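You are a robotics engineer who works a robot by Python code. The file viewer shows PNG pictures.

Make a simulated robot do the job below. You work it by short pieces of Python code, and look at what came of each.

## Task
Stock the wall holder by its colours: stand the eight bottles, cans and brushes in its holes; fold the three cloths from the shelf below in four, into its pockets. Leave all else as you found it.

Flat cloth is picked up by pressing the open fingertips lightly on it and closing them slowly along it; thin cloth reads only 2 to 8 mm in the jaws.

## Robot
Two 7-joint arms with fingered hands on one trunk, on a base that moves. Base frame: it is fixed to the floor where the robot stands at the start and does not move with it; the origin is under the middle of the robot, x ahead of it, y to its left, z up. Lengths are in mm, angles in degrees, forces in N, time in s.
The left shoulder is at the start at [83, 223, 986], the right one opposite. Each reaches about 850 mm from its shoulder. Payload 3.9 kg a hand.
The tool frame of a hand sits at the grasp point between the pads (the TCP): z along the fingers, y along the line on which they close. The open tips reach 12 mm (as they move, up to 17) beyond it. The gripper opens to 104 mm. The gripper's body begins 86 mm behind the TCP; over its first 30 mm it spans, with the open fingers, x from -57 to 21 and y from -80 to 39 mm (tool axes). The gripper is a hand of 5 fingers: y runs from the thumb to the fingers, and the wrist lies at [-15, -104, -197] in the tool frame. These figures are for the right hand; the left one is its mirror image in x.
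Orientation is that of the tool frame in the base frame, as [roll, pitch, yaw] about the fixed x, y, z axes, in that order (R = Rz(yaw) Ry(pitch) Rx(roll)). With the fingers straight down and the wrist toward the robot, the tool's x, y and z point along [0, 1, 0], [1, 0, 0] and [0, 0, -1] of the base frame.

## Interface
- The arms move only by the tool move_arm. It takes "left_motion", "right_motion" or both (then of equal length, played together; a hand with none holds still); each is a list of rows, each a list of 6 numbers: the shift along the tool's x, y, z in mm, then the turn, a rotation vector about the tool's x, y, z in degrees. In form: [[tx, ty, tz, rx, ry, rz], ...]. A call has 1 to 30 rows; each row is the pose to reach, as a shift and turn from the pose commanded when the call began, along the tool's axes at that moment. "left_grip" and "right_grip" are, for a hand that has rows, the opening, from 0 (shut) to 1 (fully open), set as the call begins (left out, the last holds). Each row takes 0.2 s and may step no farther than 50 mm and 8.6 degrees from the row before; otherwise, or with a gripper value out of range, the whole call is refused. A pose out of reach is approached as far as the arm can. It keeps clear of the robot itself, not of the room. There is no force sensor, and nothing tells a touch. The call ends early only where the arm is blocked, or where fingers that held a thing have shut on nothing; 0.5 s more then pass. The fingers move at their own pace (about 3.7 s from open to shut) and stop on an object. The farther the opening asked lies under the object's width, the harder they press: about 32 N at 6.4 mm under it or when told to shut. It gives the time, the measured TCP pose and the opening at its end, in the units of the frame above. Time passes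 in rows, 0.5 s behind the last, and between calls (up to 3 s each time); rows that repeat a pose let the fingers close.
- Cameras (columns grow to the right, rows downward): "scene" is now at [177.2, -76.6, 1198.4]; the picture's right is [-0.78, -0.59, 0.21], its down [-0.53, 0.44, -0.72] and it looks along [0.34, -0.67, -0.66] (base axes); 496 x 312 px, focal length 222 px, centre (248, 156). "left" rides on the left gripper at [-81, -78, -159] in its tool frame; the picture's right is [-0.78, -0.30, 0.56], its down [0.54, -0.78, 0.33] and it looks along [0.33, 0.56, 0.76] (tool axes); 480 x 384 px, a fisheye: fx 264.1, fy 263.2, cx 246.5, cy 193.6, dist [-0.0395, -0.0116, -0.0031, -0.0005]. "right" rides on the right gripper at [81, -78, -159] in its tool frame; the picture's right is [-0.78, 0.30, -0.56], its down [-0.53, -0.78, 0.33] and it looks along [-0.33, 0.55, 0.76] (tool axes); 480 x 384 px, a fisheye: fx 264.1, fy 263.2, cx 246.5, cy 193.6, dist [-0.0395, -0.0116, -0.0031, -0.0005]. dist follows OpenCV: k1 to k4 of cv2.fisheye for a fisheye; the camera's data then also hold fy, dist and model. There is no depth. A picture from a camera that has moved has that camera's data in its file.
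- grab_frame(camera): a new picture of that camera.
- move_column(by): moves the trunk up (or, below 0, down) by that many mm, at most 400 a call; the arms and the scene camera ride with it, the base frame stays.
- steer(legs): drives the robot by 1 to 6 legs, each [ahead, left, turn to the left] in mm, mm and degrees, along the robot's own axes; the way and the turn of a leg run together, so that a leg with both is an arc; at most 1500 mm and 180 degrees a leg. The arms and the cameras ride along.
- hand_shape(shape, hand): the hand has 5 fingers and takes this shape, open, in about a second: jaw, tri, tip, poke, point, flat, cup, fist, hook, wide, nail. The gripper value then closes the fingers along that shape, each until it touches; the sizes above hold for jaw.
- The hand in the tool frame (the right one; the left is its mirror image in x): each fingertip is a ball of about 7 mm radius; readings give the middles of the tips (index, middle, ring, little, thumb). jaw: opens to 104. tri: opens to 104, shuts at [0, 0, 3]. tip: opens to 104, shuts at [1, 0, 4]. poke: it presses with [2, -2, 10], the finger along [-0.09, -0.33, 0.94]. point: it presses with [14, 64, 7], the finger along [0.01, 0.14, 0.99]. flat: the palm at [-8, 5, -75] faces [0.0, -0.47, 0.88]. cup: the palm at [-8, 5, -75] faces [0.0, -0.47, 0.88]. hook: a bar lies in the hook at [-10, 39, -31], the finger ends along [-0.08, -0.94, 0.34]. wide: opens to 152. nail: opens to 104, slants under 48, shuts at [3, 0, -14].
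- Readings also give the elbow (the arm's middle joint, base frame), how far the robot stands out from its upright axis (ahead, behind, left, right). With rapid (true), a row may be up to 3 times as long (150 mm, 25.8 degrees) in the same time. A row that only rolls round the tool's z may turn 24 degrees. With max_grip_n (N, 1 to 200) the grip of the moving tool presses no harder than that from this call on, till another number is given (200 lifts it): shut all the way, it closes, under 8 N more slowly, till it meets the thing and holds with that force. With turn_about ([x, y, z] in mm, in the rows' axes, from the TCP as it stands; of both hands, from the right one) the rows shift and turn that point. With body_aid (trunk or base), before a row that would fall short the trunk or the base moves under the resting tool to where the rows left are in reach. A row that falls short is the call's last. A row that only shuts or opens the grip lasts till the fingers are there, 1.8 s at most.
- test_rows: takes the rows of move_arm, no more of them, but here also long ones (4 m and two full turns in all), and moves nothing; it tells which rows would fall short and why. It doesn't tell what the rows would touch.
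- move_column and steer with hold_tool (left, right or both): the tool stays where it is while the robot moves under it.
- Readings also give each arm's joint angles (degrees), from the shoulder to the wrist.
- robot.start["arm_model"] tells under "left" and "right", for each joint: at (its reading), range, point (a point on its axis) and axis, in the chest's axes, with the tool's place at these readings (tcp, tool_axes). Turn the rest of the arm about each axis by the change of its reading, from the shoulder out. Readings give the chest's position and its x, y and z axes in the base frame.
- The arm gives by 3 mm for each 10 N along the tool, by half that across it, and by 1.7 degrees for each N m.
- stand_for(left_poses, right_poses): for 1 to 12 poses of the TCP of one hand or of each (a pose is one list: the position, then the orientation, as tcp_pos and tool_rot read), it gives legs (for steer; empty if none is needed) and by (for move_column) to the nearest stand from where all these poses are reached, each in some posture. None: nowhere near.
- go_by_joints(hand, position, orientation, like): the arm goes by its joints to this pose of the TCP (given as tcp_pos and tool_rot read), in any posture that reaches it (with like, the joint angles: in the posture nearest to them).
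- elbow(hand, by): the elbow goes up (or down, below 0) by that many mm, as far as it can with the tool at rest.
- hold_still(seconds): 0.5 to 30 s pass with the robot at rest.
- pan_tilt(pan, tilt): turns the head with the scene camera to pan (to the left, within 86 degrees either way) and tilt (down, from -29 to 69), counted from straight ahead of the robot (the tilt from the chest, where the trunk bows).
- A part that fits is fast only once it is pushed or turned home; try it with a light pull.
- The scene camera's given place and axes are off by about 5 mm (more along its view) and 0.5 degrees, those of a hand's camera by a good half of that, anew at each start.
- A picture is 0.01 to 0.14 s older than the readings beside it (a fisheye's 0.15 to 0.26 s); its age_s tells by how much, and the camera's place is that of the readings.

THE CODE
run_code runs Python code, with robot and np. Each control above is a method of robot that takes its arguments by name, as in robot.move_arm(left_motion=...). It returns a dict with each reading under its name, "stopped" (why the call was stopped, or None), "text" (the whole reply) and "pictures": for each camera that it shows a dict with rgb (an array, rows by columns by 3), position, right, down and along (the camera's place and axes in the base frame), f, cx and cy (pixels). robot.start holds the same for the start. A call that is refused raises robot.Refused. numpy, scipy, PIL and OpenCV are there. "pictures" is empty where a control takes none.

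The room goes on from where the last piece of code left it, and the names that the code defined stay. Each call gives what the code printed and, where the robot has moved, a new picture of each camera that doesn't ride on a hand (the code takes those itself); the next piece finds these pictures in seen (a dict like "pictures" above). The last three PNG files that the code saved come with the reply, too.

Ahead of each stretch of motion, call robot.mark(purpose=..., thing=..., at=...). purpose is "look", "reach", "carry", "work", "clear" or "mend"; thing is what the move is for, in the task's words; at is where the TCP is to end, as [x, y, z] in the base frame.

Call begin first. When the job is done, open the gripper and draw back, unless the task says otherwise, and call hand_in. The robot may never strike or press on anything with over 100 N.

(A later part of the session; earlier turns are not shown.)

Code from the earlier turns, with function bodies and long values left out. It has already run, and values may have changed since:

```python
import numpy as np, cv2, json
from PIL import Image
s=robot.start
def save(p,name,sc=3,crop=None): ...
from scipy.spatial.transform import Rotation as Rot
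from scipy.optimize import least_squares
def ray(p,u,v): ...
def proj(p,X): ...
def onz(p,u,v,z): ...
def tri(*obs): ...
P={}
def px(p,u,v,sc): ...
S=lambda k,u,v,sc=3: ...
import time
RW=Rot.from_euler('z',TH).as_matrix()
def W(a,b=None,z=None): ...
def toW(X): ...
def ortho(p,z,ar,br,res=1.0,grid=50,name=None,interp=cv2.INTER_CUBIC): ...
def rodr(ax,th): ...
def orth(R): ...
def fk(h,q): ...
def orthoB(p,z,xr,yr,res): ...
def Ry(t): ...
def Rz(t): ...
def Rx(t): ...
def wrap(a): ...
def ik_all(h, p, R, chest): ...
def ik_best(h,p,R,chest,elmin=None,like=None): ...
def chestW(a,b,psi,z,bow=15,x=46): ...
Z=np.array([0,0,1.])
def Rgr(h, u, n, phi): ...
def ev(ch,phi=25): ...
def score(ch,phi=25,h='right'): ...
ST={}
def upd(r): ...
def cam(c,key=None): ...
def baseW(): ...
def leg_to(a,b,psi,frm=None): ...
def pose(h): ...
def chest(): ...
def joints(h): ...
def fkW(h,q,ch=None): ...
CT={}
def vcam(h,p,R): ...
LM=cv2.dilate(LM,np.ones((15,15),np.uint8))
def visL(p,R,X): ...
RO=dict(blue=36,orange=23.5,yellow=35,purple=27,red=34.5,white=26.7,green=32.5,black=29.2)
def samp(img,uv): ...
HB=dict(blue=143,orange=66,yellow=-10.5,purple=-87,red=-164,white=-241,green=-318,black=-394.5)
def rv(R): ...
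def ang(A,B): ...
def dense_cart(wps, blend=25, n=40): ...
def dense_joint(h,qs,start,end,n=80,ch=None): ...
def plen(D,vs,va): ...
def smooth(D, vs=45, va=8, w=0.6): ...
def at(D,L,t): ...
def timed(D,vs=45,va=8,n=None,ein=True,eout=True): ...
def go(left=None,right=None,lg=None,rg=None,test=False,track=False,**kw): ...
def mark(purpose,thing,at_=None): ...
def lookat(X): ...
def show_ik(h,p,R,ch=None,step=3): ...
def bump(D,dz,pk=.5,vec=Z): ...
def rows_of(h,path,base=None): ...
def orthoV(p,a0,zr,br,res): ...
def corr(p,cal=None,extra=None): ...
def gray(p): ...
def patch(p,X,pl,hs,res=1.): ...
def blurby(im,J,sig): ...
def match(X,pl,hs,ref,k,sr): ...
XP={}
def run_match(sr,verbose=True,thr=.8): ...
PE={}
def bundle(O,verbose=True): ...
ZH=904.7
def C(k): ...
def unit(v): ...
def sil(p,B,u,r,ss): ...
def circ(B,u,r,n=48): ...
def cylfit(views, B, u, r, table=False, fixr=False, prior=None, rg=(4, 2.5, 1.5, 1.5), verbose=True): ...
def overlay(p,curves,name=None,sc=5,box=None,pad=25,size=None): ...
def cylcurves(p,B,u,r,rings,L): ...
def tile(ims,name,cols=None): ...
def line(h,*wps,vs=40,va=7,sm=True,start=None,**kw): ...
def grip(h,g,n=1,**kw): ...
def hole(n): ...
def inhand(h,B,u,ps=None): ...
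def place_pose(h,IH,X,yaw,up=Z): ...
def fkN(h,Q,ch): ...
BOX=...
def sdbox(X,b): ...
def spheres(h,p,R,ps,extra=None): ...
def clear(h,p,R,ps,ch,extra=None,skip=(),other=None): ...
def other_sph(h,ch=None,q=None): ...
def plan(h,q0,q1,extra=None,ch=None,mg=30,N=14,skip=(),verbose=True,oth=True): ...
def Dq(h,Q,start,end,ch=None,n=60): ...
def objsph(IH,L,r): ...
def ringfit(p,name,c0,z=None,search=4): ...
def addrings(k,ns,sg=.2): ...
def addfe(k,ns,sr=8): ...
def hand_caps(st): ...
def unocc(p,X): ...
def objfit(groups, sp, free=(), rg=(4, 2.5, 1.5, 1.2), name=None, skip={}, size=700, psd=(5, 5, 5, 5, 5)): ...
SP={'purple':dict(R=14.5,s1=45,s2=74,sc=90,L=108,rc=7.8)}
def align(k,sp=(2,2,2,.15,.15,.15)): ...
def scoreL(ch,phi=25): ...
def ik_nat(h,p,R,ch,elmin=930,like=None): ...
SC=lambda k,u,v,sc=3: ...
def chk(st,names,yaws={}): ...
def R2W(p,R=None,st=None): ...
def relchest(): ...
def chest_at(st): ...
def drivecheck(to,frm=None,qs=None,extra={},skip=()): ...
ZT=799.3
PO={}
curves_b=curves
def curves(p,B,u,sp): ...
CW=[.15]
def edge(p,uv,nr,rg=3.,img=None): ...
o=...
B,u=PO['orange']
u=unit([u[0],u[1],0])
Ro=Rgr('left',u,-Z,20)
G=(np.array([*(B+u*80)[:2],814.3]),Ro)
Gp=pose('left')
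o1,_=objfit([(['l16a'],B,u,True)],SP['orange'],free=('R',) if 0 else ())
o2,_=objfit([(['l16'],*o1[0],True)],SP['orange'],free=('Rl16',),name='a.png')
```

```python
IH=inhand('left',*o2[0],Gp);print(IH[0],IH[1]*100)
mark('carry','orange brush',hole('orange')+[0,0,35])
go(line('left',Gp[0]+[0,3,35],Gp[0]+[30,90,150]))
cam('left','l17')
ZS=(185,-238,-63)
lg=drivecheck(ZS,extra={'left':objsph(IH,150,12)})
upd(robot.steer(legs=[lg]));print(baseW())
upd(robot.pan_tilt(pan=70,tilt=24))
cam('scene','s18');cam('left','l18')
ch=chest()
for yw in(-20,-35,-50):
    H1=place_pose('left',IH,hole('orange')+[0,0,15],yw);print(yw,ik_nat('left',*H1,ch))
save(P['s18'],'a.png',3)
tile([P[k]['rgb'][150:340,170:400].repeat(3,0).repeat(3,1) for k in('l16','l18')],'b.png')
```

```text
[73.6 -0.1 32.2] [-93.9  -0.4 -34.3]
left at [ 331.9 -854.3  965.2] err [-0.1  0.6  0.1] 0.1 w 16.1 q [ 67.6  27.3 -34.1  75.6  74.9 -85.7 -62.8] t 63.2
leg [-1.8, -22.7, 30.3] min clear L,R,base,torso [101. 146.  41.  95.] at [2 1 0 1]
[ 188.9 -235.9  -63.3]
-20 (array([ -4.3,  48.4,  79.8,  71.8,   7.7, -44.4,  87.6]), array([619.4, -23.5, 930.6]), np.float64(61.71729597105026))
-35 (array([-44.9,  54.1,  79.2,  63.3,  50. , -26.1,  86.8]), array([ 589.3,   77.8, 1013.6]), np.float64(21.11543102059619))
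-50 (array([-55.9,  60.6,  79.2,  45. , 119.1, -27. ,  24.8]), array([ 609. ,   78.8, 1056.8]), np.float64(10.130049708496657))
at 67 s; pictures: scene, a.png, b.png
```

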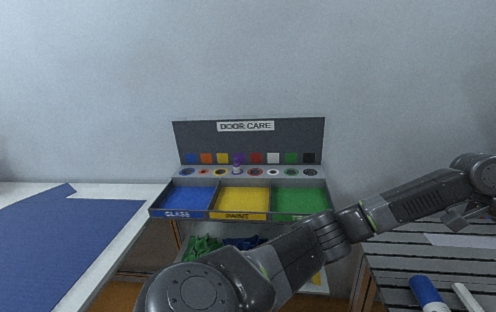

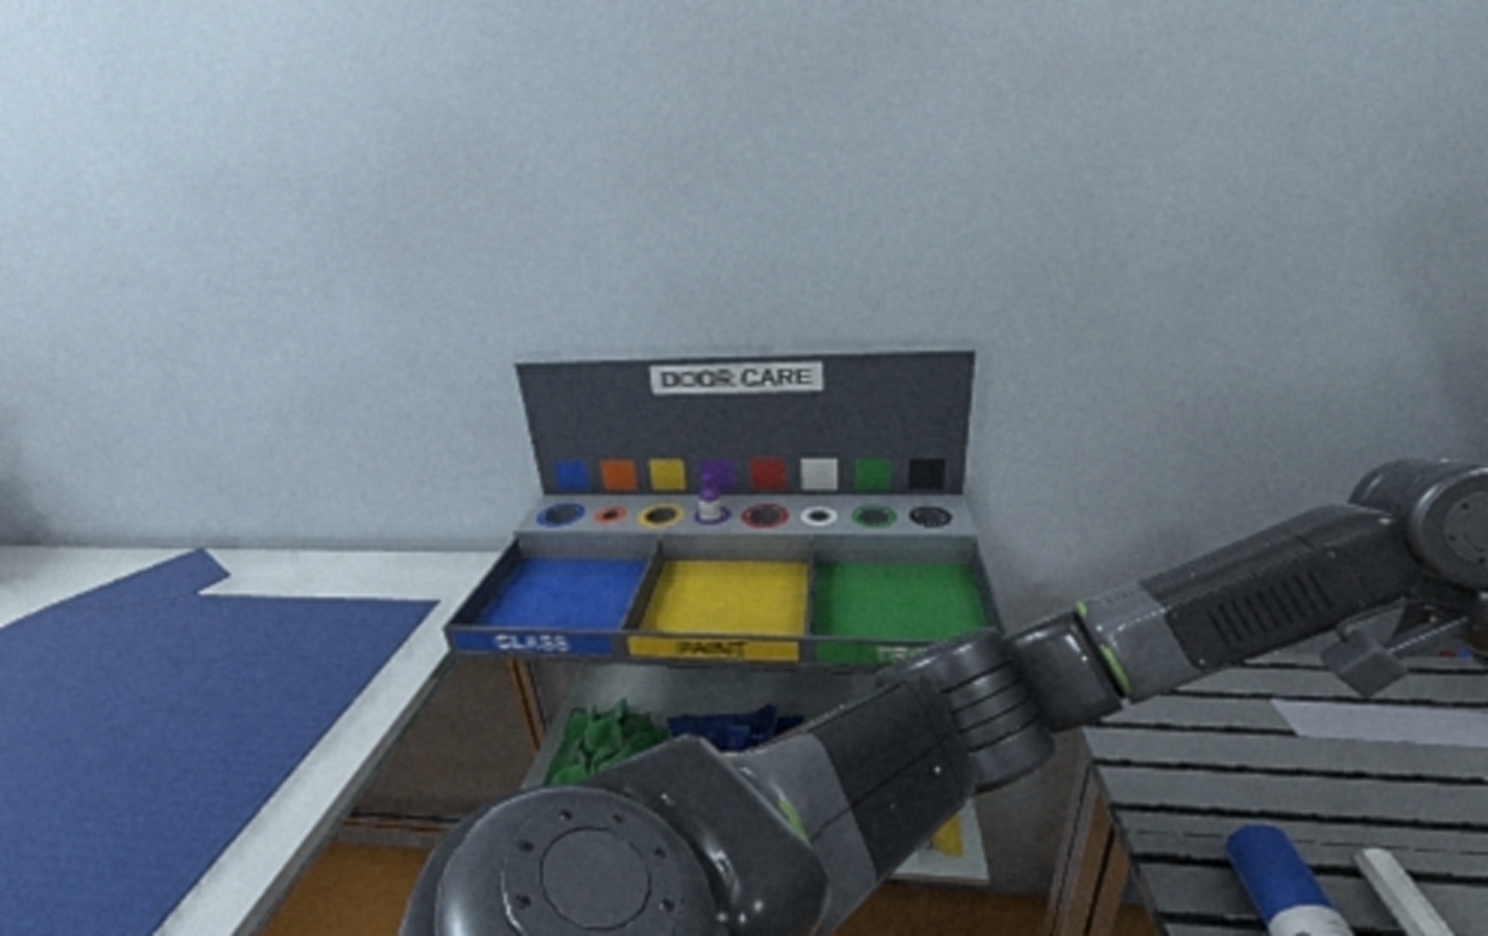

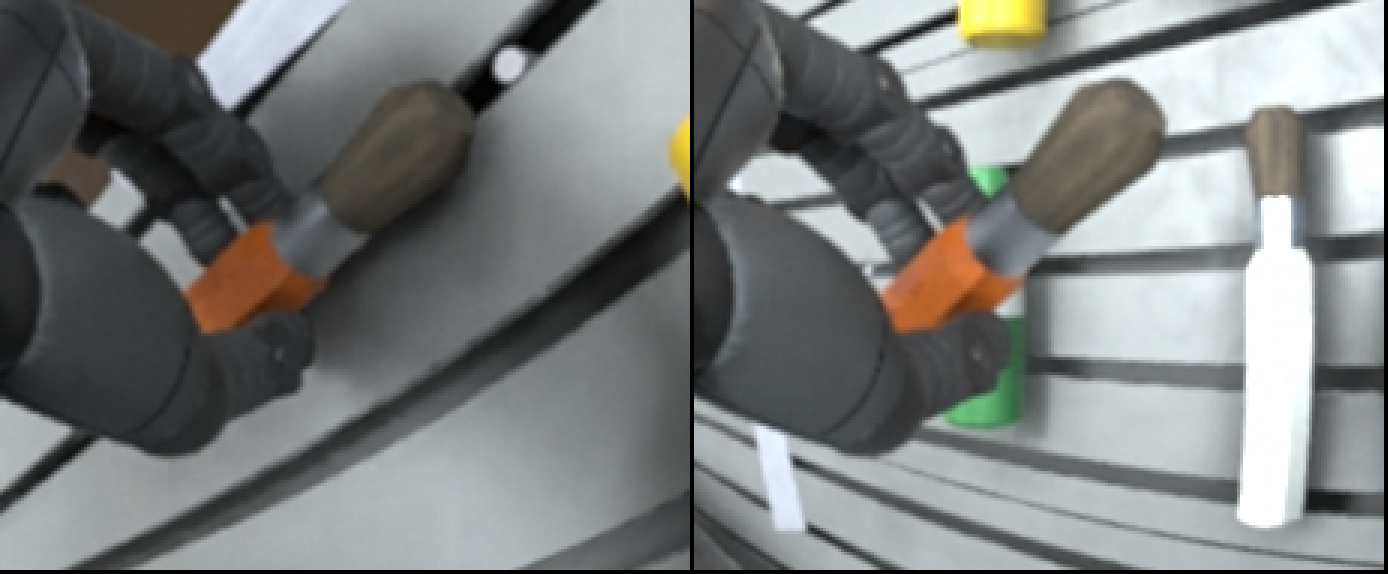

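```python
addfe('s18','LBr LBl BTR S_orange S_yellow S_white S_black PAINT')
H1=place_pose('left',IH,hole('orange')+[0,0,15],-20)
show_ik('left',*H1,step=3)
qh=ik_nat('left',*H1,ch,like=np.array([20,55,30,72,-10,-55,110]))[0];print(joints('left'),qh)
Q=plan('left',joints('left'),qh,objsph(IH,150,12),verbose=2)
pl=timed(Dq('left',Q,pose('left'),H1));print(len(pl))
r_=go(pl+line('left',H1[0]-[0,0,60],start=H1),test=True)
```

```text
s18 LBr [-0.   2.8] 0.96 LBl [0.1 1.2] 0.98 BTR [-1.5  4.7] 0.98 S_orange [-0.2  1.5] 0.96 S_yellow [0.1 0.7] 0.99 S_white [0.5 2.7] 0.98 S_black [0.4 2. ] 0.98 PAINT [ 0.7 -0.2] 0.95
    [162.  62. 103.  72.  -9. -31. -85.] [ 692.  -77. 1254.] 8
    [142.  60. 106.  72. -12. -33. -65.] [ 709. -124. 1237.] 28
    [123.  57. 107.  72. -14. -35. -45.] [ 720. -165. 1205.] 40
    [106.  54. 106.  72. -14. -38. -28.] [ 726. -195. 1163.] 41
    [ 90.  51. 104.  72. -13. -40. -11.] [ 725. -212. 1113.] 43
    [ 75.  49. 101.  72. -11. -43.   5.] [ 717. -213. 1061.] 46
    [ 60.  47.  98.  72.  -8. -44.  21.] [ 704. -200. 1012.] 49
    [ 45.  46.  94.  72.  -4. -46.  37.] [ 686. -173.  970.] 53
    [ 30.  46.  89.  72.  -1. -46.  52.] [ 666. -134.  940.] 58
    [ 16.  47.  85.  72.   3. -46.  67.] [645. -88. 925.] 62
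    [  1.  48.  81.  72.   7. -45.  82.] [625. -40. 927.] 66
    [-14.  50.  78.  72.  10. -43.  98.] [609.   7. 944.] 52
    [-30.  52.  75.  72.  12. -41. 114.] [597.  48. 975.] 36
    [-46.  55.  73.  72.  14. -39. 131.] [ 592.   78. 1018.] 20
    [-10. 117. -78.  72.  -8. -30. -92.] [ 686.  -61. 1256.] 30
    [-31. 119. -75.  72. -11. -32. -71.] [ 704. -109. 1244.] 28
    [-51. 122. -73.  72. -14. -34. -52.] [ 717. -152. 1217.] 15
    [ 160.  130. -103.   72.   11.  -43.  103.] [604.  22. 953.] 10
    [ 145.  127. -106.   72.   13.  -40.  119.] [595.  59. 989.] 20
    [ 128.  124. -107.   72.   14.  -38.  136.] [ 591.   85. 1034.] 23
    [ 110.  121. -107.   72.   14.  -35.  154.] [ 595.   97. 1085.] 18
    [  68.  116. -100.   72.    9.  -31. -166.] [ 619.   76. 1184.] 6
    [  45.  115.  -93.   72.    4.  -29. -144.] [ 638.   44. 1222.] 28
    [  21.  115.  -86.   72.   -1.  -29. -122.] [ 659.    3. 1247.] 32
    [ -3. 116. -80.  72.  -6. -30. -99.] [ 680.  -45. 1257.] 31
[ 67.6  27.2 -34.1  75.5  74.9 -85.7 -62.9] [-24.8  51.3  75.6  71.8  11.4 -41.9 108.6]
cost 52
   [ 606. -709.  965.] [ 68.  27. -34.  76.  75. -86. -63.] 100
   [ 650. -679.  974.] [ 60.  32. -22.  82.  72. -84. -54.] 107
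   [ 695. -645.  983.] [ 52.  35. -10.  89.  69. -82. -45.] 114
   [ 738. -607.  992.] [ 44.  37.   1.  95.  65. -80. -35.] 123
   [ 780. -566. 1001.] [ 36.  39.  12.  99.  62. -77. -26.] 134
   [ 820. -520. 1010.] [ 28.  40.  22. 103.  58. -74. -16.] 102
   [ 859. -471. 1017.] [ 21.  41.  31. 106.  54. -71.  -5.] 77
   [ 895. -418. 1023.] [ 14.  41.  40. 108.  50. -67.   6.] 75
   [ 928. -361. 1028.] [  8.  42.  48. 109.  45. -64.  17.] 73
   [ 960. -302. 1032.] [  2.  42.  55. 108.  41. -61.  29.] 70
   [ 989. -240. 1033.] [ -4.  42.  61. 106.  36. -58.  41.] 66
   [1015. -177. 1033.] [ -9.  43.  66. 103.  31. -55.  53.] 57
   [1040. -113. 1030.] [-14.  44.  71.  98.  26. -52.  66.] 30
   [1064.  -50. 1024.] [-19.  46.  73.  91.  21. -49.  80.] 30
   [1086.   10. 1013.] [-22.  48.  75.  82.  16. -45.  94.] 22
   [1104.   68.  998.] [-25.  51.  76.  72.  11. -42. 109.] 6
30
every row is in reach
left fingertips at the last pose, as now bent (base frame): [[1076.0, -304.0, 945.0], [1071.0, -301.0, 929.0], [1005.0, -270.0, 937.0], [997.0, -265.0, 928.0], [1052.0, -327.0, 938.0]]
at 67 s; pictures: scene
```

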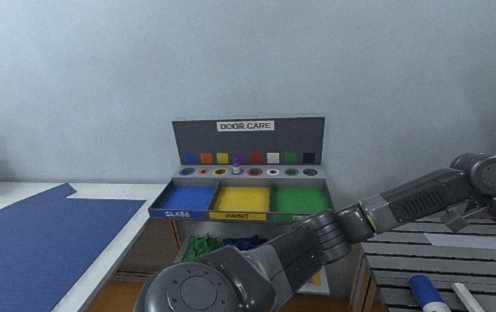

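```python
mark('carry','orange brush',H1[0]-[0,0,60])
go(pl);print(toW(ST['left_elbow']),ST['left_fingertips'])
cam('scene','s19');cam('left','l19')
save(P['l19'],'b.png',2)
tp,tR=pose('left');Bn,un_=tp+tR@IH[0],tR@IH[1]
tile([overlay(C(k),cylcurves(C(k),Bn,un_,11,[(0,0),(95,9),(113,9)],95)+[circ(hole(n),Z,RO[n],40) for n in('orange','yellow','blue')],size=750,pad=25) for k in('s19','l19')],'a.png')
```

```text
left at [1104.    70.   997.6] err [-0.4  1.2 -2.3] 0.2 w 16.9 q [ 24.6  46.2  87.7  71.6   0.9 -45.7  57.4] t 74.0
[ 657.1 -118.4  933. ] [[-8.0, 15.0, 4.2], [9.4, 14.7, 3.8], [25.3, -4.1, -64.9], [36.8, -5.1, -71.2], [0.3, -17.8, 2.8]]
at 74 s; pictures: scene, b.png, a.png
```

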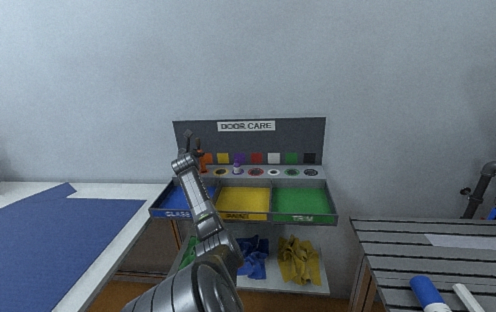

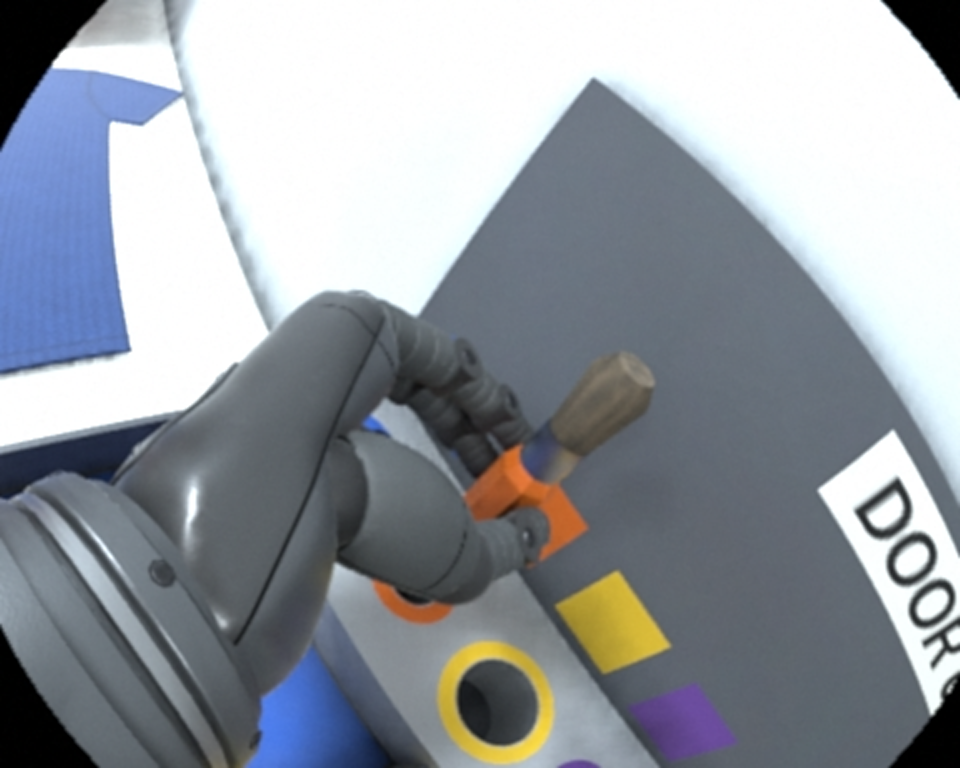

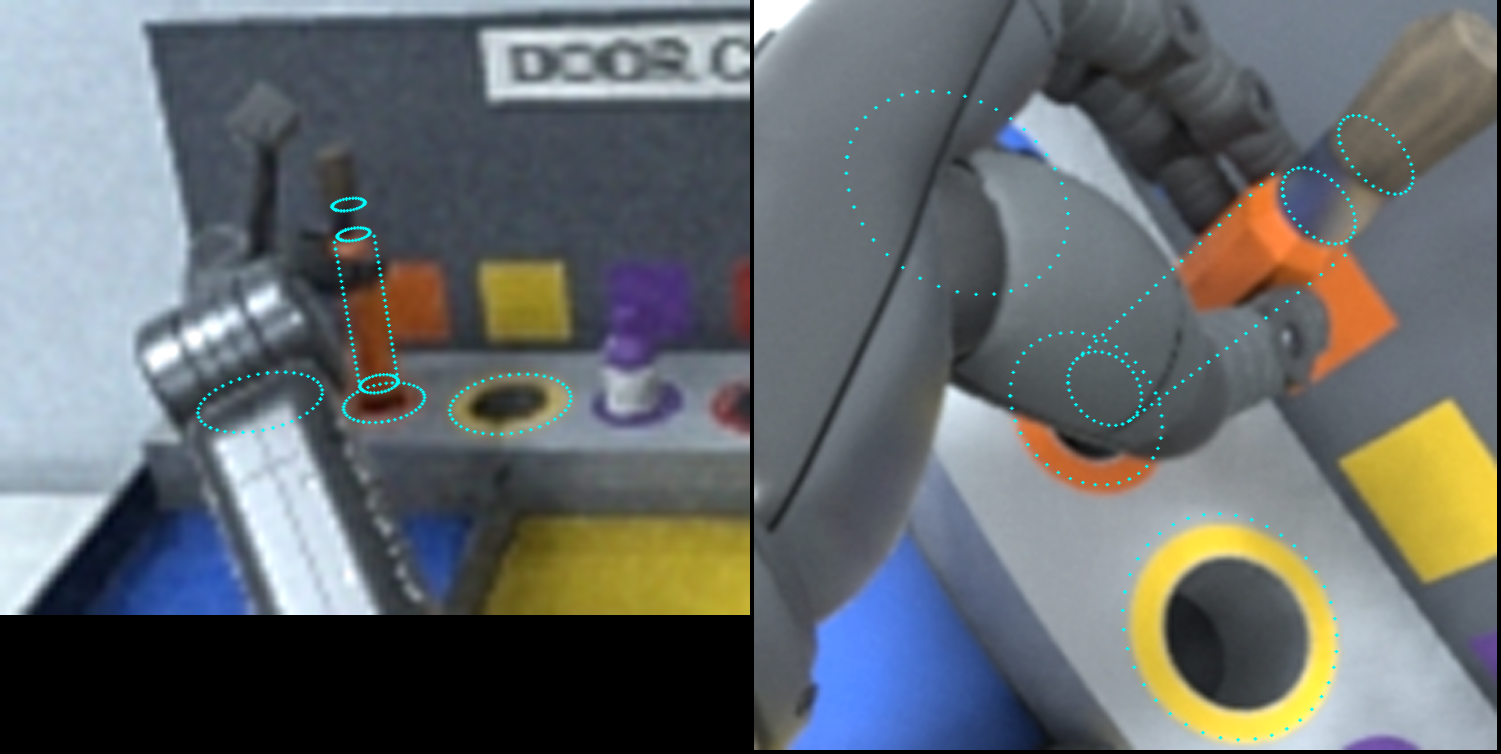

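```python
NM=list(HB)
HM=dict(ca=(XP['H_blue'][0]+XP['H_black'][0])/2,cb=(XP['H_blue'][1]+XP['H_black'][1])/2,th=-.25,pitch=75.9,da=61,zs=938.5,hs=26,zt=1118,wb=319,lw=121,lz=1089,lh=21,df=46)
for n in NM: HM['r'+n]=RO[n]-.5;HM['h'+n]=RO[n]-11.3
def hframe(m):
    t=np.radians(m['th']);return np.array([m['ca'],m['cb'],0]),np.array([np.cos(t),np.sin(t),0]),np.array([-np.sin(t),np.cos(t),0])
def hole(n,m=None):
    m=m or HM;c,ea,eb=hframe(m);return c+eb*m['pitch']*(3.5-NM.index(n))+Z*ZH
PLACED={'purple':(14.6,63)}
def hcurves(m):
    c,ea,eb=hframe(m);out=[];t=np.linspace(0,2*np.pi,28,endpoint=False);E=np.outer(np.cos(t),ea)+np.outer(np.sin(t),eb);T_=np.outer(-np.sin(t),ea)+np.outer(np.cos(t),eb)
    def seg(A,B_,n):
        f=np.linspace(.12,.88,n);out.append((A+np.outer(f,B_-A),np.tile(unit(B_-A),(n,1))))
    def rect(Cc,w,h,nw,nh):
        for sg in(1,-1): seg(Cc+sg*h*Z-w*eb,Cc+sg*h*Z+w*eb,nw);seg(Cc+sg*w*eb-h*Z,Cc+sg*w*eb+h*Z,nh)
    for n in NM:
        X=hole(n,m);out.append((X+E*m['r'+n],T_))
        if n not in PLACED and n not in('black',): out.append((X+E*m['h'+n],T_))
        rect(X+ea*m['da']+Z*(m['zs']-ZH),m['hs'],m['hs'],5,5)
    Bc=c+ea*m['da'];rect(Bc+Z*m['lz'],m['lw'],m['lh'],10,3)
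    seg(Bc+Z*m['zt']-eb*m['wb'],Bc+Z*m['zt']+eb*m['wb'],16)
    for sg in(1,-1): seg(Bc+Z*m['zt']+sg*eb*m['wb'],Bc+Z*ZH+sg*eb*m['wb'],6)
    return np.vstack([o[0] for o in out]),np.vstack([o[1] for o in out])
def occ_cyl(p,X,cyls):
    o=toW(p['position']);d=X-o;L=np.linalg.norm(d,axis=1);d=d/L[:,None];ok=np.ones(len(X),bool)
    for B_,u_,r_,Ln in cyls:
        c=B_+np.outer(np.linspace(0,Ln,14),u_);v=c-o;t=d@v.T;ds=np.sqrt(np.maximum((v*v).sum(1)-t*t,0));ok&=~((ds<r_+3)&(t<L[:,None]+r_*.3)).any(1)
    return ok
def hfit(keys,free=(),cyls={},rg=(4,2.5,1.5,1.2),psd=(3,3,3,.25,.25,.25),name=None,size=800):
    m0=dict(HM);E0=[PE.get(k,np.zeros(6)) for k in keys];x=np.r_[np.ravel(E0),np.zeros(len(free))];nk=len(keys)
    def un(x):
        m=dict(m0)
        for i,f in enumerate(free): m[f]+=x[6*nk+i]
        return m,[corr(k,None,x[6*j:6*j+6]) for j,k in enumerate(keys)]
    cw=CW[0];CW[0]=.3
    for g in rg:
        m,ps=un(x);X,Tg=hcurves(m);M=[]
        for k,p in zip(keys,ps):
            uv=proj(p,W(X));tg=proj(p,W(X+Tg))-uv;ln=np.linalg.norm(tg,axis=1,keepdims=True);tg/=ln+1e-9;nr=np.stack([-tg[:,1],tg[:,0]],1)
            cy=list(cyls.get(k,[]))+[(hole(n),Z,r_,h_) for n,(r_,h_) in P[k].get('placed',{}).items()]
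            ok=unocc(p,X)&occ_cyl(p,X,cy)
            if k[0]=='l':ok&=LM[np.clip(uv[:,1],0,383).astype(int),np.clip(uv[:,0],0,479).astype(int)]==0 if P[k].get('st',{}).get('left_grip_width',100)>90 else True
            sc_=np.linalg.norm(X-toW(p['position']),axis=1).min()/p['f'];gg=min(g,max(1.2,4.5/sc_))
            d,w=edge(p,uv[ok],nr[ok],gg);w=np.clip((w-2)/10,0,1)*(np.abs(d)<gg-.2);M.append((ok,uv[ok]+d[:,None]*nr[ok],nr[ok],w))
        def f(x):
            m,ps=un(x);X,_=hcurves(m);res=[((proj(p,W(X[ok]))-mm)*nr).sum(1)*w/.4 for p,(ok,mm,nr,w) in zip(ps,M)]
            res=[np.sign(r)*np.sqrt(2*np.log1p(r*r/2)) for r in res]
            return np.concatenate(res+[x[:6*nk]/np.tile(psd,nk),x[6*nk:]/np.array([.3 if f=='th' else 3 for f in free])])
        so=least_squares(f,x,x_scale='jac');x=so.x
    CW[0]=cw;m,ps=un(x);HM.update(m)
    for j,k in enumerate(keys):
        PE[k]=x[6*j:6*j+6].copy();print(k,'shift',toW(P[k]['_R']@PE[k][:3]),'rot',np.round(PE[k][3:]*100),'n',int((M[j][3]>0).sum()))
    if name:
        X,_=hcurves(m);tile([overlay(p,[X[ok][w>0]],size=size,pad=10) for p,(ok,mm,nr,w) in zip(ps,M)],name,2)
def vtool(k,h=None):
    h=h or P[k]['cam'];st=P[k]['st'];tp=toW(st[h+'_tcp_pos']);tR=RW.T@Rot.from_euler('xyz',st[h+'_tool_rot'],degrees=True).as_matrix()
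    a=corr(k);b=C(k);Ra=RW.T@np.stack([a['right'],a['down'],a['along']],1);Rb=RW.T@np.stack([b['right'],b['down'],b['along']],1);dR=Rb@Ra.T
    return toW(b['position'])+dR@(tp-toW(a['position'])),dR@tR
_cam=cam
def cam(c,key=None):
    p=_cam(c,key);p['placed']=dict(PLACED);return p
for k in('s13','s18','s19','l19'):P[k]['placed']=dict(PLACED)
t0=time.time()
hfit(['l5','l7','s13','r5','l19'],free=list(HM)[:-17]+list(HM)[-16:],cyls={'l19':[(Bn,un_,12,150)]},psd=(1.2,1.2,1.2,.1,.1,.1),name='a.png')
print({k:round(float(v),1) for k,v in HM.items()},HM['th'],time.time()-t0)
```

```text
l5 shift [0.2 0.7 0.3] rot [ 0.  6. -5.] n 343
l7 shift [-0.1 -0.7 -0.1] rot [-5.  3. -7.] n 528
s13 shift [ 0.3 -0.5 -1.1] rot [ 5.  7. -3.] n 586
r5 shift [-1.1 -0.5  0.5] rot [ 7.  6. -4.] n 310
l19 shift [0.7 1.2 0.3] rot [-1. -1. -3.] n 116
{'ca': 1108.4, 'cb': -124.2, 'th': -0.3, 'pitch': 75.9, 'da': 60.6, 'zs': 939.1, 'hs': 25.3, 'zt': 1118.8, 'wb': 318.3, 'lw': 120.0, 'lz': 1089.1, 'lh': 20.4, 'df': 46.0, 'rblue': 35.5, 'hblue': 24.7, 'rorange': 23.1, 'horange': 12.5, 'ryellow': 33.8, 'hyellow': 23.5, 'rpurple': 26.2, 'hpurple': 15.7, 'rred': 33.6, 'hred': 22.6, 'rwhite': 26.0, 'hwhite': 14.4, 'rgreen': 31.3, 'hgreen': 20.5, 'rblack': 28.5, 'hblack': 17.9} -0.25557477221526714 6.428346633911133
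at 74 s; pictures: none, as the robot has not moved
```

```python
print(Image.open('a.png').size)
IH=inhand('left',*o2[0],vtool('l16'))
hfit(['l19'],cyls={'l19':[(Bn,un_,12,150)]},name='b.png')
vp,vR=vtool('l19');Bv,uv_=vp+vR@IH[0],vR@IH[1];print('visual',Bv,uv_*100,'hole',hole('orange'))
hfit(['s19'],cyls={'s19':[(Bn,un_,12,150),(fkW('left',joints('left'))[2][3],unit(fkW('left',joints('left'))[2][5]-fkW('left',joints('left'))[2][3]),55,330)]})
CW[0]=.6
SP['orange'].update(Rl19=11.3,Rs19=11)
o3,_=objfit([(['l19'],Bv,uv_,False)],SP['orange'],psd=(1,1,1,1,1))
o3,_=objfit([(['l19','s19'],Bv,uv_,False)],SP['orange'],free=('Rs19',),name='c.png',psd=(1,1,1,1,1))
```

```text
(1608, 2111)
l19 shift [0.8 1.3 0.3] rot [-5. -2. -3.] n 117
visual [1109.3   68.5  917.2] [  0.2   0.2 100. ] hole [1109.2   65.5  904.7]
s19 shift [ 0.2 -0.1 -0.9] rot [ 2. 10. -4.] n 400
B [1109.3   67.9  916.1] u [ -0.3   1.7 100. ] sd [0.6 0.2 0.5 0.8 0.4]
{'brush': 1.0, 'R': 10.2, 'Rl15': 11.5, 'Rs14': 11.0, 'Rr7': 11.2, 'Rl14': 11.2, 's2': 95.1, 'L': 113.2, 'rc': 9.0, 'rb': 11.2, 'Rl16': 11.3, 'Rl19': 11.3, 'Rs19': 11.0}
B [1108.7   67.5  916.2] u [  0.2   2.  100. ] sd [0.6 0.2 0.5 0.7 0.4]
{'brush': 1.0, 'R': 10.2, 'Rl15': 11.5, 'Rs14': 11.0, 'Rr7': 11.2, 'Rl14': 11.2, 's2': 95.1, 'L': 113.2, 'rc': 9.0, 'rb': 11.2, 'Rl16': 11.3, 'Rl19': 11.3, 'Rs19': 12.6}
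at 74 s; pictures: b.png, c.png
```

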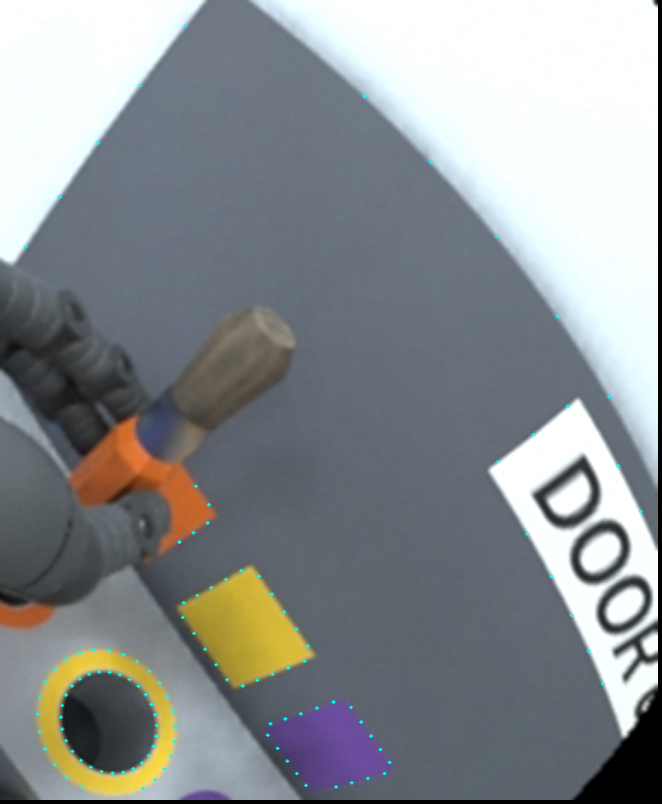

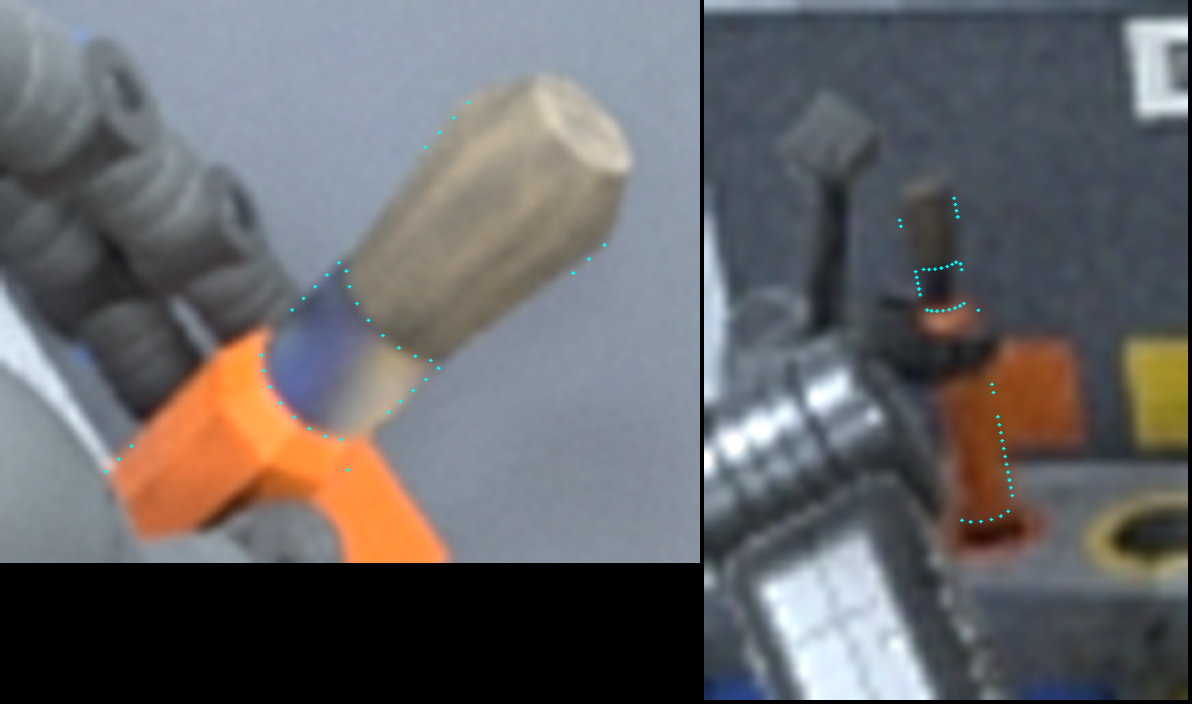

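```python
for c in('left','right'):
    p=s['pictures'][c];tp=np.array(s[c+'_tcp_pos']);tR=Rot.from_euler('xyz',s[c+'_tool_rot'],degrees=True).as_matrix()
    CT[c]=(tR.T@(np.array(p['position'])-tp),orth(tR.T@np.stack([p['right'],p['down'],p['along']],1)));print(CT[c][0])
def tool_of(p):
    R=orth(np.stack([p['right'],p['down'],p['along']],1))@CT[p['cam']][1].T;return np.array(p['position'])-R@CT[p['cam']][0],R
def cam(c,key=None):
    p=_cam(c,key);p['placed']=dict(PLACED)
    if c!='scene':
        t,R=tool_of(p);ST[c+'_tcp_pos']=t.tolist();ST[c+'_tool_rot']=Rot.from_matrix(R).as_euler('xyz',degrees=True).tolist();p['st']=dict(ST)
    return p
for k in('l16','l19'):
    t,R=tool_of(P[k]);print(k,t-P[k]['st']['left_tcp_pos']);P[k]['st']['left_tcp_pos']=t.tolist();P[k]['st']['left_tool_rot']=Rot.from_matrix(R).as_euler('xyz',degrees=True).tolist()
cam('left','l20');print(np.array(P['l20']['position'])-P['l19']['position'])
IH=inhand('left',*o2[0],vtool('l16'));print(IH[0],IH[1]*100)
PE['l20']=PE['l19'];hfit(['l20'],cyls={'l20':[(Bn,un_,12,150)]})
vp,vR=vtool('l20');Bv,uv_=vp+vR@IH[0],vR@IH[1];print('visual',Bv,uv_*100,'hole',hole('orange'))
SP['orange'].update(Rl20=11.3)
o3,_=objfit([(['l20'],Bv,uv_,False)],SP['orange'],psd=(1,1,1,.7,.7))
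def correct(h,B_,u_,X):
    # tool pose that brings the thing's bottom to X, upright
    tp,tR=pose(h);ax=np.cross(u_,Z);dR=Rot.from_rotvec(ax).as_matrix();return np.array(X)+dR@(tp-B_),dR@tR
Bm=(o3[0][0]+Bv)/2;um=unit(o3[0][1]+uv_)
H2=correct('left',Bm,um,hole('orange')+[0,0,4]);print(H2[0]-pose('left')[0])
```

```text
[ -80.4  -78.7 -158.9]
[  81.2  -77.5 -159.1]
l16 [-0.2  1.2 -0.4]
l19 [-0.1  1.1  0.6]
[0. 0. 0.]
[75.1 -1.  32.5] [-93.9  -0.6 -34.3]
l20 shift [0.8 1.3 0.3] rot [-5. -2. -3.] n 118
visual [1108.4   69.3  916.8] [ -0.   -0.1 100. ] hole [1109.2   65.5  904.7]
B [1109.2   68.3  916.2] u [ -0.4   1.3 100. ] sd [0.6 0.2 0.5 0.6 0.3]
{'brush': 1.0, 'R': 10.2, 'Rl15': 11.5, 'Rs14': 11.0, 'Rr7': 11.2, 'Rl14': 11.2, 's2': 95.1, 'L': 113.2, 'rc': 9.0, 'rb': 11.2, 'Rl16': 11.3, 'Rl19': 11.3, 'Rs19': 11.0, 'Rl20': 11.3}
[ 0.6 -3.8 -7.8]
at 74 s; pictures: none, as the robot has not moved
```

```python
def down(h,H,depths):
    return [(H[0]-Z*d,H[1]) for d in depths]
def pair(k1,k2,name='a.png',box=(170,150,400,340),sc=3):
    A,B_=[cv2.resize(np.ascontiguousarray(P[k]['rgb'][box[1]:box[3],box[0]:box[2]]),None,fx=sc,fy=sc,interpolation=cv2.INTER_CUBIC) for k in(k1,k2)]
    e=cv2.Canny(cv2.GaussianBlur(A,(0,0),2.5),8,20);B2=B_.copy();B2[e>0]=(0,255,255);tile([A,B2],name)
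go([(H2[0]+[0,0,3],H2[1]),H2]+down('left',H2,[2,5,8.5,12]))
print(ST['left_fingertips'])
cam('scene','s21');cam('left','l21');pair('l20','l21')
save(P['s21'],'b.png',8,(170,130,260,200))
```

```text
left at [1104.2   66.   977.6] err [ 0.  -1.2 -0.9] 0.2 w 16.9 q [ 23.2  44.4  87.8  71.    1.4 -43.2  57.8] t 75.7
[[-8.0, 15.0, 4.2], [9.4, 14.7, 3.8], [25.3, -4.1, -64.9], [36.8, -5.1, -71.2], [0.3, -17.8, 2.8]]
at 76 s; pictures: scene, a.png, b.png
```

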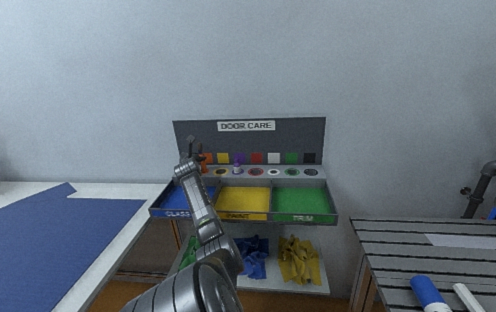

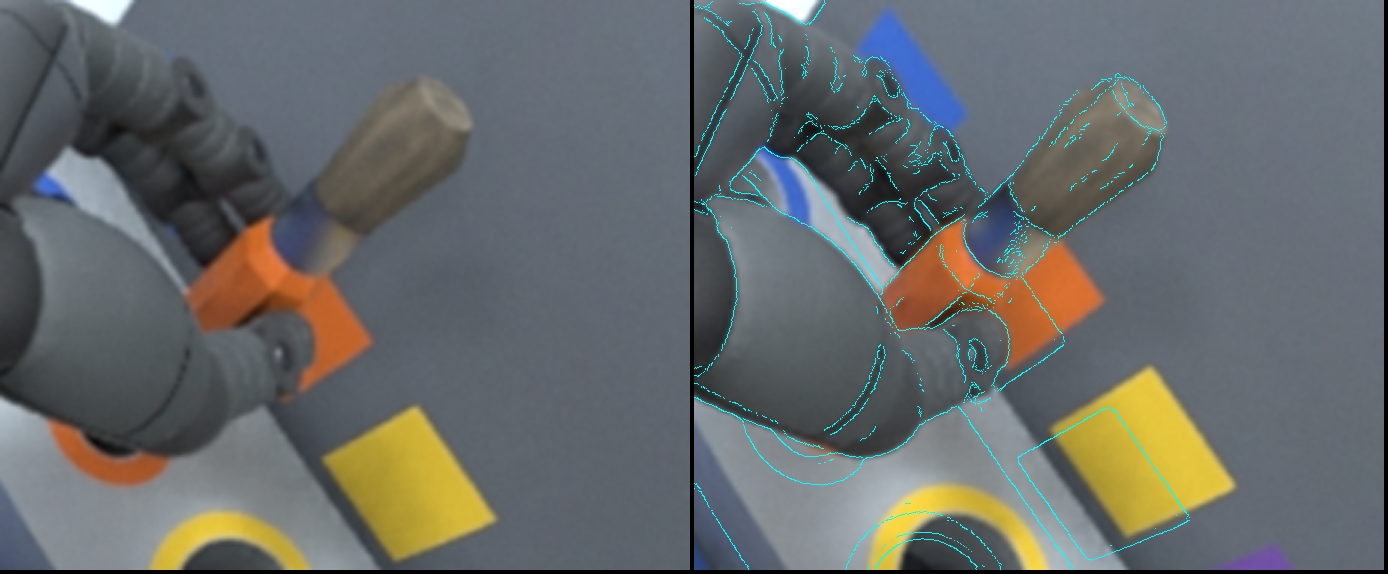

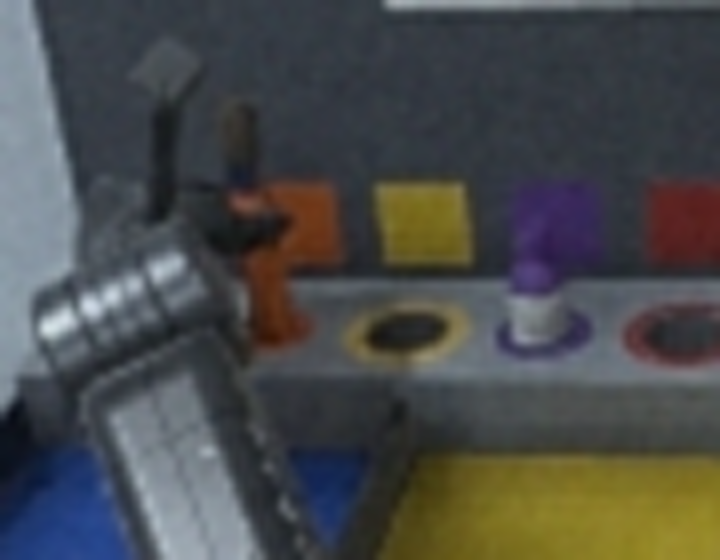

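```python
tp,tR=pose('left')
go(line('left',[tp[0],tp[1],941.5],vs=12))
mark('clear','orange brush')
grip('left',.42)
cam('left','l22')
def boxfor(n,r_,h_): X=hole(n);BOX[n]=[(X[0]-r_,X[0]+r_),(X[1]-r_,X[1]+r_),(900,ZH+h_)];PLACED[n]=(r_,h_)
BOX.pop('red',None)
boxfor('orange',12.5,103)
def tablebox(names):
    for k in list(BOX):
        if k.startswith('t_') or k=='things':BOX.pop(k)
    for n in names:
        B_,u_=PO[n];r_=SP[n]['R'];L=SP[n]['L']+(38 if 'brush' in SP[n] else 0);BOX['t_'+n]=[(B_[0]-L,B_[0]),(B_[1]-r_-2,B_[1]+r_+2),(790,ZT+2*r_)]
SP['white']=dict(brush=1,R=12.3,s2=102,L=122,rc=10.5,rb=13);PO['white']=(np.array([702,-692,812.]),np.array([-1,0,0.]))
LEFT=['black','green','white','red','yellow','blue']
GS=dict(black=79,green=77,white=84,red=86,yellow=81,blue=88)
def grasp_pose(n,phi=25):
    B_,u_=PO[n];u_=unit([u_[0],u_[1],0]);R=Rgr('left',u_,-Z,phi);z=max(ZT+SP[n]['R']+3.1,814.3)
    return np.array([*(B_+u_*(GS[n]+1.4))[:2],z]),R
def reach_path(n,phi=25,backoff=48):
    tablebox([x for x in LEFT]);ch=chest()
    tp,tR=pose('left');nn=unit([tR[0,2],tR[1,2],0]);back=(tp-nn*backoff+[0,0,22],tR);qb=ik_best('left',*back,ch,like=joints('left'))[0]
    G=grasp_pose(n,phi);hv=(G[0]+[0,0,55],G[1]);qh=ik_nat('left',*hv,ch,elmin=960,like=np.array([75,20,-85,90,35,-75,45]))[0]
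    Q=plan('left',qb,qh)
    D=smooth(dense_cart([(tp,tR),back],n=8)[:-1]+Dq('left',Q,back,hv)+dense_cart([hv,(G[0]+[0,0,28],G[1])],n=5)[1:],w=.5)
    return timed(D)+[(G[0]+[0,0,d],G[1]) for d in(18,9,3,0)],G
pl,G=reach_path('black');print(len(pl),[int(x[0][2]) for x in pl]);r_=go(pl,test=True)
save(P['l22'],'a.png',2)
```

```text
left at [1104.1   66.3  943.5] err [ 0.3 -0.8  2. ] 0.1 w 17.4 q [ 21.7  42.3  89.3  68.2   3.5 -38.   56.2] t 77.4
left w 43.2 [[-8.5, 29.1, 3.8], [8.8, 29.6, 3.7], [0.0, -29.6, 2.6]] t 79.2
cost 48
   [1059.   83.  962.] [ 16.  38.  92.  82.   7. -48.  57.] 26
   [ 992. -153.  958.] [ 11.  27.  66. 108.   7. -70.  51.] 43
   [ 888. -363.  947.] [ 14.  29.  35. 119.   6. -86.  46.] 30
   [ 746. -529.  926.] [ 28.  32.  -3. 119.   8. -96.  43.] 85
   [ 579. -645.  899.] [ 51.  27. -43. 110.  16. -98.  43.] 35
   [ 403. -716.  876.] [ 78.   9. -83.  94.  30. -91.  46.] 30
32 [948, 961, 963, 962, 961, 960, 959, 958, 956, 954, 952, 949, 945, 942, 937, 932, 927, 922, 916, 910, 904, 898, 892, 886, 881, 873, 857, 847, 837, 828, 822, 819]
every row is in reach
left fingertips at the last pose, as now bent (base frame): [[118.0, -838.0, 816.0], [133.0, -843.0, 823.0], [136.0, -805.0, 884.0], [142.0, -808.0, 895.0], [145.0, -785.0, 820.0]]
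at 79 s; pictures: scene, a.png
```

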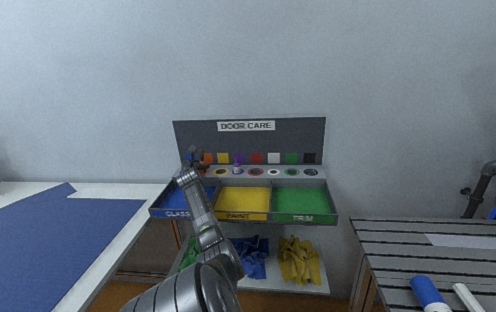

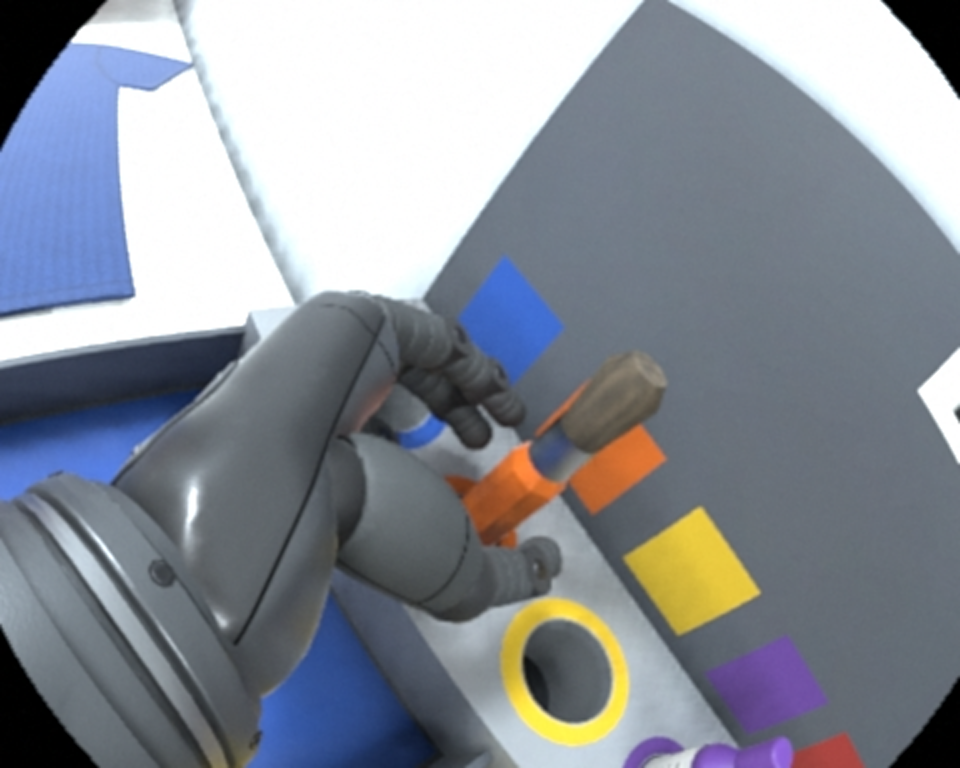

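```python
def reach_path(n,phi=25,backoff=48):
    tablebox([x for x in LEFT]);ch=chest()
    tp,tR=pose('left');nn=unit([tR[0,2],tR[1,2],0]);back=(tp-nn*backoff+[0,0,25],tR);qb=ik_best('left',*back,ch,like=joints('left'))[0]
    G=grasp_pose(n,phi);hv=(G[0]+[0,0,55],G[1]);qh=ik_nat('left',*hv,ch,elmin=960,like=np.array([75,20,-85,90,35,-75,45]))[0]
    Q=plan('left',qb,qh,mg=50,verbose=False)
    D=smooth(dense_cart([(tp,tR),back],n=8)[:-1]+Dq('left',Q,back,hv),w=.5)
    return timed(D,47,8.2),G
def reach(n,thing,phi=25):
    pl,G=reach_path(n,phi);r_=robot.test_rows(left_motion=rows_of('left',(pl+[G])[-30:] if len(pl)<30 else (pl+[G])[::-2][::-1]))
    print(len(pl),r_['text'].split('\n')[0])
    if not r_['text'].startswith('every row is in reach'): raise Exception('reach')
    mark('reach',thing,G[0]);go(pl,lg=(2*SP[n]['R']+22)/102)
    cam('scene');cam('left','h_'+n)
def refit(n,k,free=(),name=None,extra=[],psd=(3,3,3,3,3)):
    CW[0]=.6;o,sp=objfit([([k]+extra,*PO[n],True)],SP[n],free=free,name=name,psd=psd);return o[0],sp
def take(n,phi=25,force=28):
    G=grasp_pose(n,phi);go(line('left',(G[0]+[0,0,18],G[1]),G,vs=22))
    grip('left',0,max_grip_n=force);cam('scene');cam('left','g_'+n)
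reach('black','black can')
o,sp=refit('black','h_black',('R','s2','L','rc'),'a.png')
```

```text
27 every row is in reach
left at [ 404.3 -717.9  878. ] err [ 1.5 -2.7  3.1] 0.3 w 56.2 q [ 58.3   3.5 -59.6  94.4  10.1 -98.2  24.9] t 85.8
B [ 482.3 -713.2  816.8] u [-100.    -0.4    0.1] sd [0.2 0.5 0.5 0.2 0.3]
{'R': 17.6, 's1': 49.7, 's2': 80.5, 'sc': 96.0, 'L': 117.3, 'rc': 14.9}
at 86 s; pictures: scene, a.png
```

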